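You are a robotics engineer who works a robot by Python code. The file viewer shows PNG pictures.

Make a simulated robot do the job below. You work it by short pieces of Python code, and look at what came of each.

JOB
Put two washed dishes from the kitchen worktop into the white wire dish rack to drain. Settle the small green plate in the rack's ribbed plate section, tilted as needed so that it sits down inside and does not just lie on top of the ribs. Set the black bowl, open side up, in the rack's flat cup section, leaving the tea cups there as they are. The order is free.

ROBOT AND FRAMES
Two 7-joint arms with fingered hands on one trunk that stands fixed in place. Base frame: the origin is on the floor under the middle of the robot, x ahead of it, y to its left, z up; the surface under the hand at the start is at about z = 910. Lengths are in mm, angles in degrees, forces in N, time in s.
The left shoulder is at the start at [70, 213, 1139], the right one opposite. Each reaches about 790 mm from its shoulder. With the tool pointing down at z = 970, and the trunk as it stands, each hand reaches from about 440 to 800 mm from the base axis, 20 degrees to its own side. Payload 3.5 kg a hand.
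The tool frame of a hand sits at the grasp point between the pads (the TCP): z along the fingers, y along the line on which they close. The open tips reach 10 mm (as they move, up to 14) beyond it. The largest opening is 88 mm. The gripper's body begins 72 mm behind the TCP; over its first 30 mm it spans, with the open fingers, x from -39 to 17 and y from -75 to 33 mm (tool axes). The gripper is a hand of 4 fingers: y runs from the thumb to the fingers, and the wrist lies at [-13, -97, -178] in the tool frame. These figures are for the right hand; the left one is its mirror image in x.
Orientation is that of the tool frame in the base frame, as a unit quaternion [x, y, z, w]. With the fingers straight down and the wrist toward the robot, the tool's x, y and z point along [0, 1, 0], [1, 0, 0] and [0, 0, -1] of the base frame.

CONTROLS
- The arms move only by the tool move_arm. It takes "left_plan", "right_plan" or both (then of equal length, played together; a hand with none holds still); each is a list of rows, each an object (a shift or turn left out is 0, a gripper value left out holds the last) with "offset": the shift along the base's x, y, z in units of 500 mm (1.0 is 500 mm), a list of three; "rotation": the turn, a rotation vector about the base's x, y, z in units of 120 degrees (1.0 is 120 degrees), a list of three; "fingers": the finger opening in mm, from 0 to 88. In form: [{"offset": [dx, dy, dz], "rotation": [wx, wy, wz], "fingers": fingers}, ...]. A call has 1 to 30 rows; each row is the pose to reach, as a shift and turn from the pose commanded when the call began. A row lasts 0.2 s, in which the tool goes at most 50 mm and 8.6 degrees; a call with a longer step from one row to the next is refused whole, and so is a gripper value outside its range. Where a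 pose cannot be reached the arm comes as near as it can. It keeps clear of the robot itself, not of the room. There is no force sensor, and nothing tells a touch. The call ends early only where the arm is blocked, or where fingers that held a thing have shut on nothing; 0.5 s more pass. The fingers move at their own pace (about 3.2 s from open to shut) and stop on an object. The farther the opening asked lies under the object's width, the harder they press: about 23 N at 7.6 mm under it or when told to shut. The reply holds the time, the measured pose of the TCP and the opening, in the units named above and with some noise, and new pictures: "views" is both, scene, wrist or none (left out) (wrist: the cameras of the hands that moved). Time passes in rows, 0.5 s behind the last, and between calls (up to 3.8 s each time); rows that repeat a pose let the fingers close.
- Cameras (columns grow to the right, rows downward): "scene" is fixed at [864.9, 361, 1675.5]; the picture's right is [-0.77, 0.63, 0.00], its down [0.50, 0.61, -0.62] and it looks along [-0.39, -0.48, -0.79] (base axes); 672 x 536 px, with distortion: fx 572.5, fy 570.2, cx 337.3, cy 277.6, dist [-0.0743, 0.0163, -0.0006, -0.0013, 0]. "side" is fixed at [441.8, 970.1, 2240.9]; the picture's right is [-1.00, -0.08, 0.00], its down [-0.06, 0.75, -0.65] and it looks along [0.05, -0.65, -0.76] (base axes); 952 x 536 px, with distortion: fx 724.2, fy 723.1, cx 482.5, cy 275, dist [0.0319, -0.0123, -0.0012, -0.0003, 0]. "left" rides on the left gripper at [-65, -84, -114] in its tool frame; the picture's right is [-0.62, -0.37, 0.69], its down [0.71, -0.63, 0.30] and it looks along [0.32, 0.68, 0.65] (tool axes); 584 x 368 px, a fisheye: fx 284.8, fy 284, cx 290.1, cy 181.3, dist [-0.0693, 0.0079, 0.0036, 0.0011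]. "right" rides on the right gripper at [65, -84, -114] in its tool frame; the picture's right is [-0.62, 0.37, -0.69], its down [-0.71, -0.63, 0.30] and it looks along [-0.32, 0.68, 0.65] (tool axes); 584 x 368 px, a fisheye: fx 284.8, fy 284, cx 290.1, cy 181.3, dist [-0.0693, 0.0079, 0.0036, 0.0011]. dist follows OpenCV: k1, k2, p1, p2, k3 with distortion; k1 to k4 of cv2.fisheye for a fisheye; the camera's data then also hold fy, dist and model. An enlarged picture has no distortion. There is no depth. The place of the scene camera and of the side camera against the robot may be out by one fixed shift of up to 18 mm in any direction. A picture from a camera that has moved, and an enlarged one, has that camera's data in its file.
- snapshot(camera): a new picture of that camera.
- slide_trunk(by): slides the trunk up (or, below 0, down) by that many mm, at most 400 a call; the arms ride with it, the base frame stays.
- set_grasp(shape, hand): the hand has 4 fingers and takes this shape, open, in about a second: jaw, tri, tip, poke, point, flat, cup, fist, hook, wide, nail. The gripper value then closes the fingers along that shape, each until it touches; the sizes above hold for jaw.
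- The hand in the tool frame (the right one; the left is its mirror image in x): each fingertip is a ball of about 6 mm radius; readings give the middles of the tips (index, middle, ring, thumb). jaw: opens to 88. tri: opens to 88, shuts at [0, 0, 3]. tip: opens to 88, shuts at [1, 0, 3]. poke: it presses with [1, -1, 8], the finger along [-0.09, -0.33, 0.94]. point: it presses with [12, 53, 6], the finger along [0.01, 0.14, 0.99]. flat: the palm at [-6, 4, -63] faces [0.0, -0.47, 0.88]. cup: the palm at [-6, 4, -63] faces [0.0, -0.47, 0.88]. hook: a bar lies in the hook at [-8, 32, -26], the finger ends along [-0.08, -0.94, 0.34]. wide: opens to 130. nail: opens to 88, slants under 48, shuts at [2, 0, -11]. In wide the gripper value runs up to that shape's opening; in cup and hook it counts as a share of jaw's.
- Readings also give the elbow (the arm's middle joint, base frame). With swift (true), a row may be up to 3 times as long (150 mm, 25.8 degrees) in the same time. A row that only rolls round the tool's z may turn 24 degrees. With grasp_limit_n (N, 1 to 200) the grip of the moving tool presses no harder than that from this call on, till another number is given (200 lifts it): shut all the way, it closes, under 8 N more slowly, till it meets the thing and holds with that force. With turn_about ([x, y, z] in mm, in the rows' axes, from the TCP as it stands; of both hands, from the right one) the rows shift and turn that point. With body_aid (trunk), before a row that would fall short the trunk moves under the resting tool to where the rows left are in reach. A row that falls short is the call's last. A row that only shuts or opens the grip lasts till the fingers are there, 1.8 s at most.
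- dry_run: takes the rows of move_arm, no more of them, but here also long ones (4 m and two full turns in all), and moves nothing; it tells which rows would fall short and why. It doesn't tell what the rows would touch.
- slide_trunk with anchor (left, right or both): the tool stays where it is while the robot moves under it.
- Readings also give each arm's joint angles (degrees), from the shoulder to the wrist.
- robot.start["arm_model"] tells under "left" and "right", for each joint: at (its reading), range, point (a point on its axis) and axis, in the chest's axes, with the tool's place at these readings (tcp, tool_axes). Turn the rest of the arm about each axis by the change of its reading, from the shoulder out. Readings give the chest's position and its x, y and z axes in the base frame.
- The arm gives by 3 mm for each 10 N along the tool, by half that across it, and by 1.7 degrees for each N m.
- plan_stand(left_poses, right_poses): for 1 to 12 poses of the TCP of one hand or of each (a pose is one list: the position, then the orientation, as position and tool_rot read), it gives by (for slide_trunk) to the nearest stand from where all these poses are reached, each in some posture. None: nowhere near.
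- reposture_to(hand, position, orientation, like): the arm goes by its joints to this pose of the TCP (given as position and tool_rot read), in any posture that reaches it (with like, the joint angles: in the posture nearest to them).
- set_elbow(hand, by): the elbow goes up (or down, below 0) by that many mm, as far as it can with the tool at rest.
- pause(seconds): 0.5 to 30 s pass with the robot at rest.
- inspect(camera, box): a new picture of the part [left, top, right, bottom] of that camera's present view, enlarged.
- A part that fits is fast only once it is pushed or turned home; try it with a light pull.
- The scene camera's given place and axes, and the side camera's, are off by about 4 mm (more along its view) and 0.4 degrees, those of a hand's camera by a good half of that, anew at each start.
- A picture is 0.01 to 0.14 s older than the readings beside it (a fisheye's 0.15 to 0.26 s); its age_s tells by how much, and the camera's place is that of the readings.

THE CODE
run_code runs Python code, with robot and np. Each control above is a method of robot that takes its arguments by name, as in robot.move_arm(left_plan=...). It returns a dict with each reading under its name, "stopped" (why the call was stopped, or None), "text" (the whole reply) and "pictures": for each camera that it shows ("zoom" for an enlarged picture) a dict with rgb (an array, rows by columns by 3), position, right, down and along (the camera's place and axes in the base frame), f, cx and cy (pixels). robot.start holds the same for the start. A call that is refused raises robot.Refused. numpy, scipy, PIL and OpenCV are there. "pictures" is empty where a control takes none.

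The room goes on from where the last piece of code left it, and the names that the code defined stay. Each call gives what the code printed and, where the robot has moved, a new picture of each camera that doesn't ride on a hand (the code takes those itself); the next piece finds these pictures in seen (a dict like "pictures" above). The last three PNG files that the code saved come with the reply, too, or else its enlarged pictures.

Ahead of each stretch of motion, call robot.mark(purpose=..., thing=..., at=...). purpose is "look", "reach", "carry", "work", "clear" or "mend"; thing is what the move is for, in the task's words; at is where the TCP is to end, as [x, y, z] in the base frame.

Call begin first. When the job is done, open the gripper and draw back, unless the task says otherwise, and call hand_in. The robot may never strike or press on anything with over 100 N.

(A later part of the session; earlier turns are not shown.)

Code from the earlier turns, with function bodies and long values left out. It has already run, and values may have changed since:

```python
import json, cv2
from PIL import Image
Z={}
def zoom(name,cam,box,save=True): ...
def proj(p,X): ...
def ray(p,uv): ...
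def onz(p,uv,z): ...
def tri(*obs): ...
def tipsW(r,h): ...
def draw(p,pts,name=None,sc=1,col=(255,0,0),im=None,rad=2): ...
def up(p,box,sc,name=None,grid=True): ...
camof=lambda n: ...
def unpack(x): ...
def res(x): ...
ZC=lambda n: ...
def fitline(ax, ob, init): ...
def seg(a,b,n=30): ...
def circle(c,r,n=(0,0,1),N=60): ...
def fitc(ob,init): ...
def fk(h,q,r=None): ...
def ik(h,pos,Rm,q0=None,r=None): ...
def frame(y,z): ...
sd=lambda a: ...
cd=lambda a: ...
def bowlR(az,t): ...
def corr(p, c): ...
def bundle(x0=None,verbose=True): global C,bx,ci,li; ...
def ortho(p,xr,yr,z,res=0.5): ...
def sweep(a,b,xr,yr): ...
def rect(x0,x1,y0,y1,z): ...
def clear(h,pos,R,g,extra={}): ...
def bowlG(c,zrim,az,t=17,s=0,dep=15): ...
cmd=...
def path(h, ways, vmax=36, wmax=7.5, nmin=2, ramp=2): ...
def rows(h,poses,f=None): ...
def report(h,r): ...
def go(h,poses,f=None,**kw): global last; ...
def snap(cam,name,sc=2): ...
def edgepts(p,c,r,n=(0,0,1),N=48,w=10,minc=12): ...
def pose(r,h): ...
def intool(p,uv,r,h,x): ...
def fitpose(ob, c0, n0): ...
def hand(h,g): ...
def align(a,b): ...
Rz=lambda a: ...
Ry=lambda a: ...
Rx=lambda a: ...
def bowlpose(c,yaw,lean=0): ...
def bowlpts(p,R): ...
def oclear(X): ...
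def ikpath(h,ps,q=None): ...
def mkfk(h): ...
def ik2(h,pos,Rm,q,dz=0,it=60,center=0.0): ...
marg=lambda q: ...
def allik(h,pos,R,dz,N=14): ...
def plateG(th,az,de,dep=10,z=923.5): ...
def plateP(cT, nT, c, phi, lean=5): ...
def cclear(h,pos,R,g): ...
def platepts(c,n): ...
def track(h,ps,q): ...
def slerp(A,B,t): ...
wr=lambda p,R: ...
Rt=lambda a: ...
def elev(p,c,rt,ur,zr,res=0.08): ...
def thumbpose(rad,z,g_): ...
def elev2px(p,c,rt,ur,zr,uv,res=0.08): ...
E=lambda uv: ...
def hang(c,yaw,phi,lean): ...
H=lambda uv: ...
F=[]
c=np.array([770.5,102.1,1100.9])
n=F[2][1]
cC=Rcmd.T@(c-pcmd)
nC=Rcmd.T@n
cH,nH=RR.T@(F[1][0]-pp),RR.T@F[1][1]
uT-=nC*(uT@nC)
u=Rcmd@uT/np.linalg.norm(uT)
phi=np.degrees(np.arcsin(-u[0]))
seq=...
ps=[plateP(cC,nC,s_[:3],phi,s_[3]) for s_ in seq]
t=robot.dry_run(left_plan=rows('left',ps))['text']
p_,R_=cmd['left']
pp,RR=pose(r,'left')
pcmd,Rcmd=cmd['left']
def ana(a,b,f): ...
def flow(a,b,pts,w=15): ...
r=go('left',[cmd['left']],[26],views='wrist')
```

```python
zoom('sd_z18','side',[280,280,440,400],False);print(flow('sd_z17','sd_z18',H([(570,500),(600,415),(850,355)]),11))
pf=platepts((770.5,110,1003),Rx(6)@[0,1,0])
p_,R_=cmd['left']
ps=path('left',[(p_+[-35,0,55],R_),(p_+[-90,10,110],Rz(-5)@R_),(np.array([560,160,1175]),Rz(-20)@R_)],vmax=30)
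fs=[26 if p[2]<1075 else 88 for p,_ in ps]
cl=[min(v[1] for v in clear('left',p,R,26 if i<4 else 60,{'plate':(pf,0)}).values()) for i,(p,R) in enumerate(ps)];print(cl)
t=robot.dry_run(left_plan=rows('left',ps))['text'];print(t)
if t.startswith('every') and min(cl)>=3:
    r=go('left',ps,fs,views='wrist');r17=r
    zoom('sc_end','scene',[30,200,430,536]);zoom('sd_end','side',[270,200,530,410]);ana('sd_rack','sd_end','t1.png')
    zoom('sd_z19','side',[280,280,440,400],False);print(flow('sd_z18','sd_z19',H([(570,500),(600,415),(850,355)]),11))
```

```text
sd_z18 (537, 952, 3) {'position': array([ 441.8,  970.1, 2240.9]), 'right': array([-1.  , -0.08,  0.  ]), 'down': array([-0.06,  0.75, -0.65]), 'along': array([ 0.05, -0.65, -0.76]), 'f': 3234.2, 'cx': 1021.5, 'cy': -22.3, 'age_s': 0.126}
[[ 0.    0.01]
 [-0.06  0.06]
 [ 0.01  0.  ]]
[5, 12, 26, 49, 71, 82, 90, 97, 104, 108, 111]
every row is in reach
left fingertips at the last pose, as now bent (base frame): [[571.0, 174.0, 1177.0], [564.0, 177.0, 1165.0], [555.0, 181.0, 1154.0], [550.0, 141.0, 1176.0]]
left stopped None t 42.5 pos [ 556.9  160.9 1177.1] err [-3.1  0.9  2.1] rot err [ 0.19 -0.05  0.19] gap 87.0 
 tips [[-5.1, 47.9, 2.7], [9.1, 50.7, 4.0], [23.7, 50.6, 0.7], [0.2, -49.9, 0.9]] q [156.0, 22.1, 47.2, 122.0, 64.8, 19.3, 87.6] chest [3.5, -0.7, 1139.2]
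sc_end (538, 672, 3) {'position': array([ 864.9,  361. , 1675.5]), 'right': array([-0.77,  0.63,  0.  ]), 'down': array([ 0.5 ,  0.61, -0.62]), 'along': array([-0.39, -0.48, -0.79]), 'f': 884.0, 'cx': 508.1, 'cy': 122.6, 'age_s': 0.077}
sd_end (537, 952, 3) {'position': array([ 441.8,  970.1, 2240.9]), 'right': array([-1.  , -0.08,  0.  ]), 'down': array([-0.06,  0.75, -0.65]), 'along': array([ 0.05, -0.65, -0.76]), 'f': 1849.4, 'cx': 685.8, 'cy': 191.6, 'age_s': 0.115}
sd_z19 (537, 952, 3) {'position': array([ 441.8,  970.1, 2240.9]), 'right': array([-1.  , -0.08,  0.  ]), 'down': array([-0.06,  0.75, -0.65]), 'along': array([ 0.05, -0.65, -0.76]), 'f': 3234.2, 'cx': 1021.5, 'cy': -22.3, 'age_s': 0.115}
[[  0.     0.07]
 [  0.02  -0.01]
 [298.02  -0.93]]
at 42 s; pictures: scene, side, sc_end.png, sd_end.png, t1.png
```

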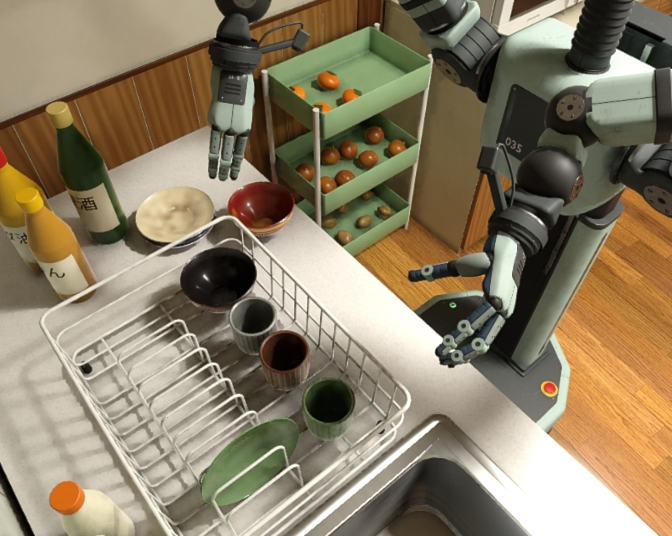

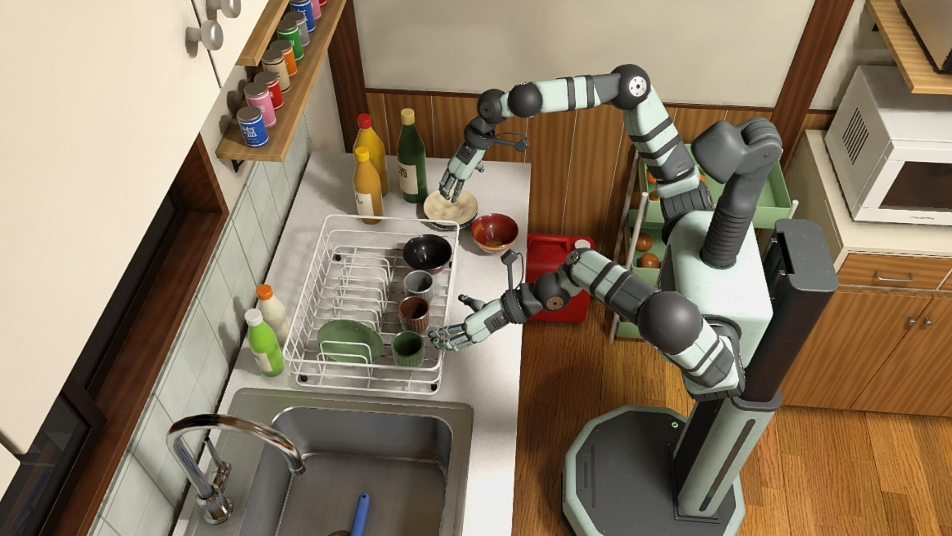

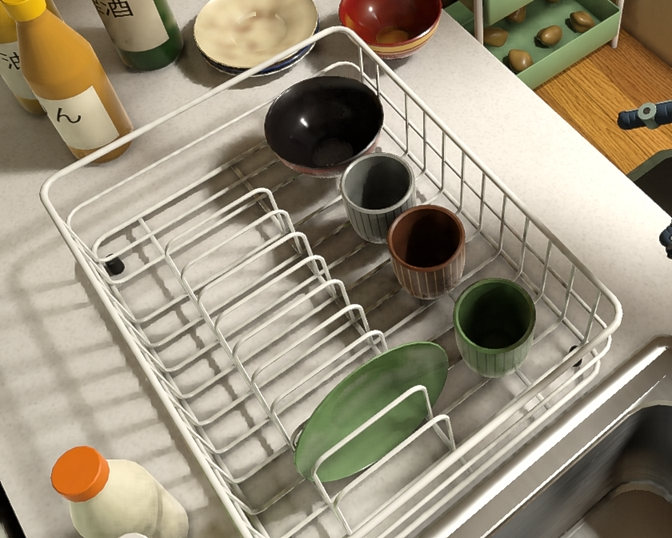

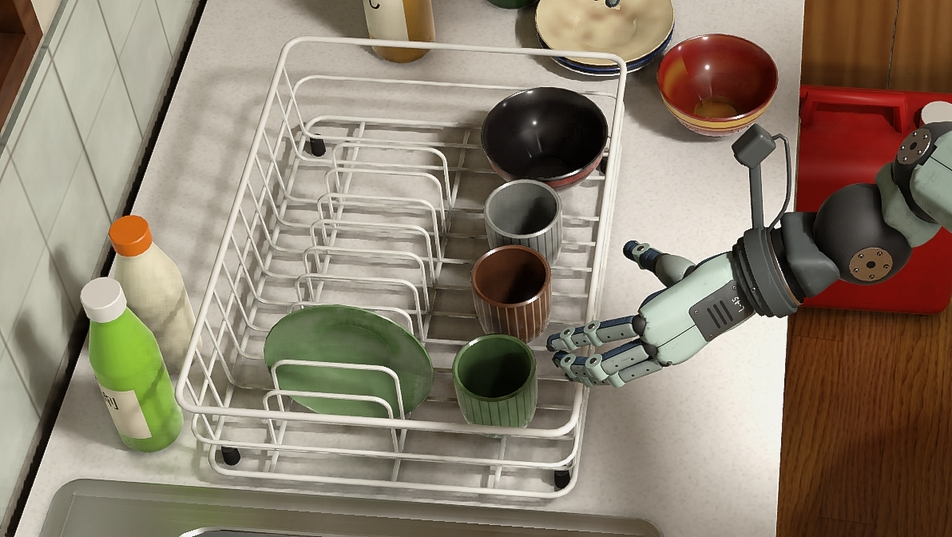

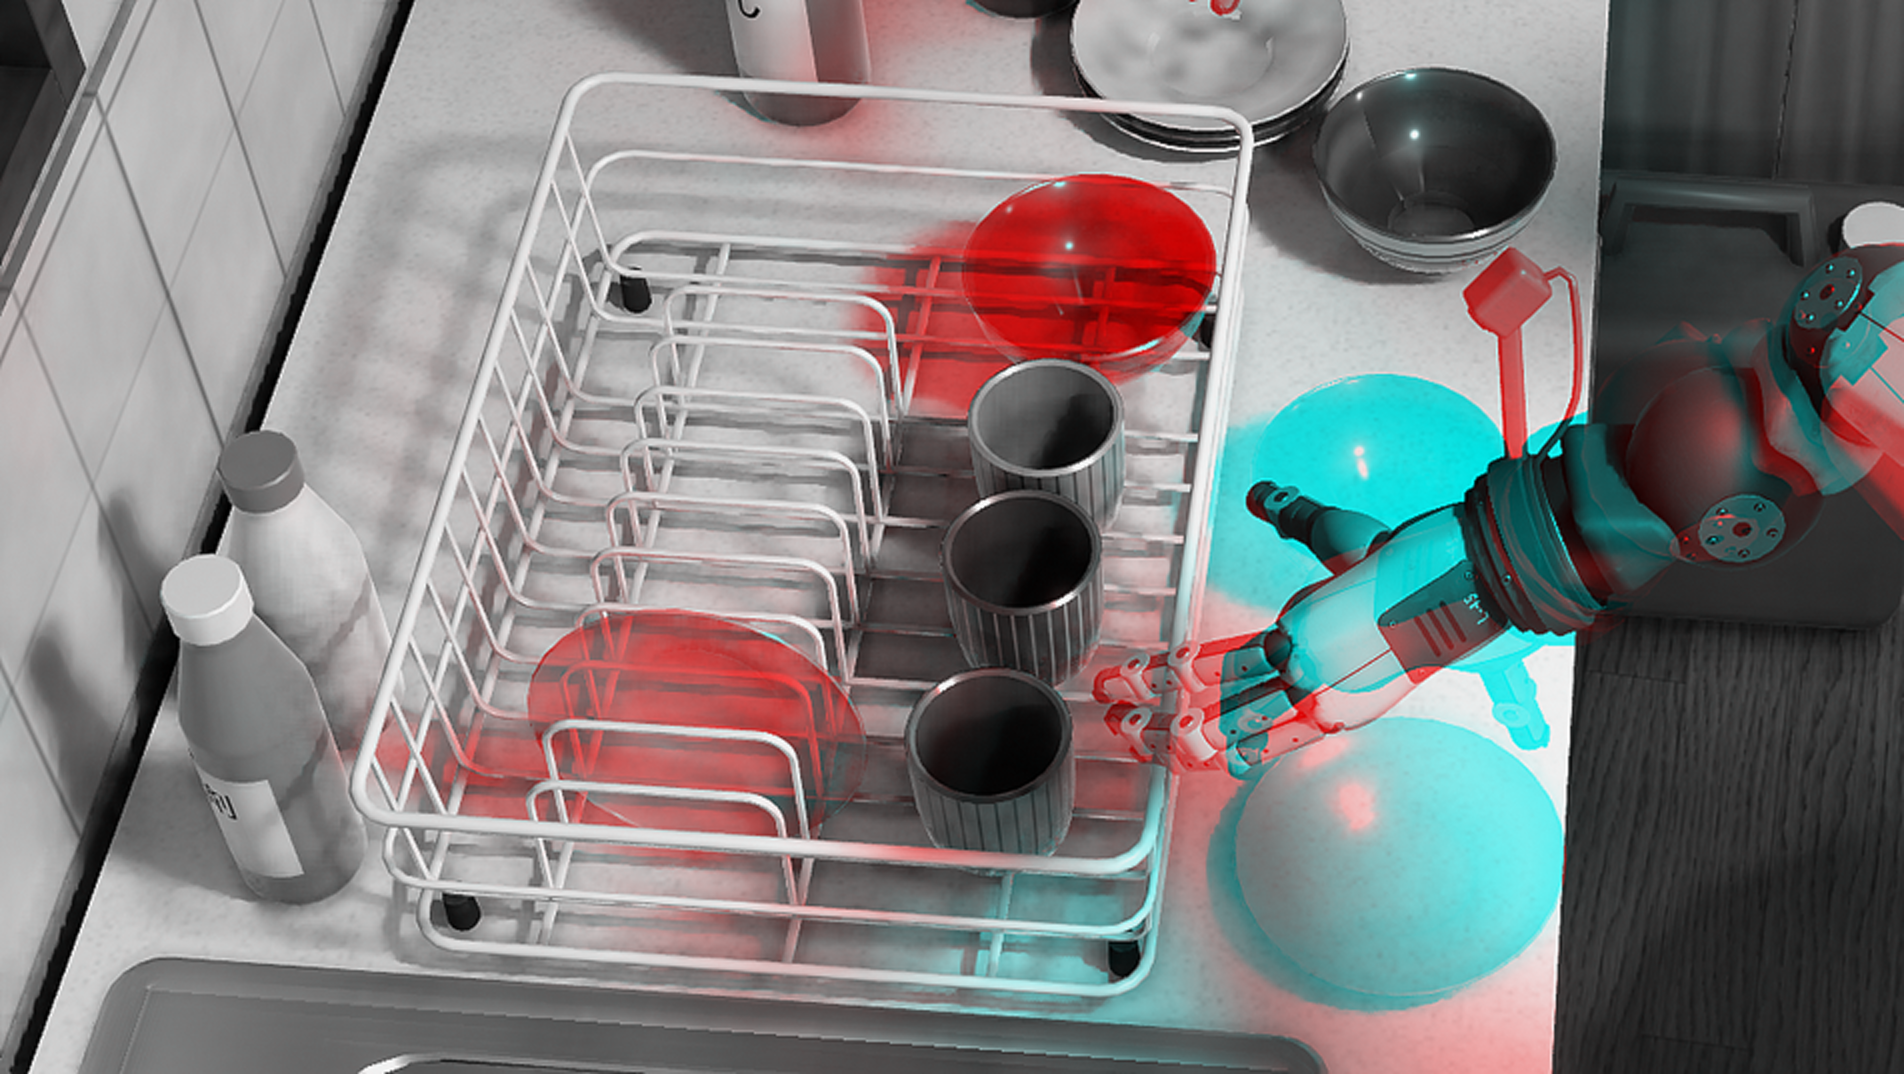

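Request:
hand_in()

```text
Handed in.
```

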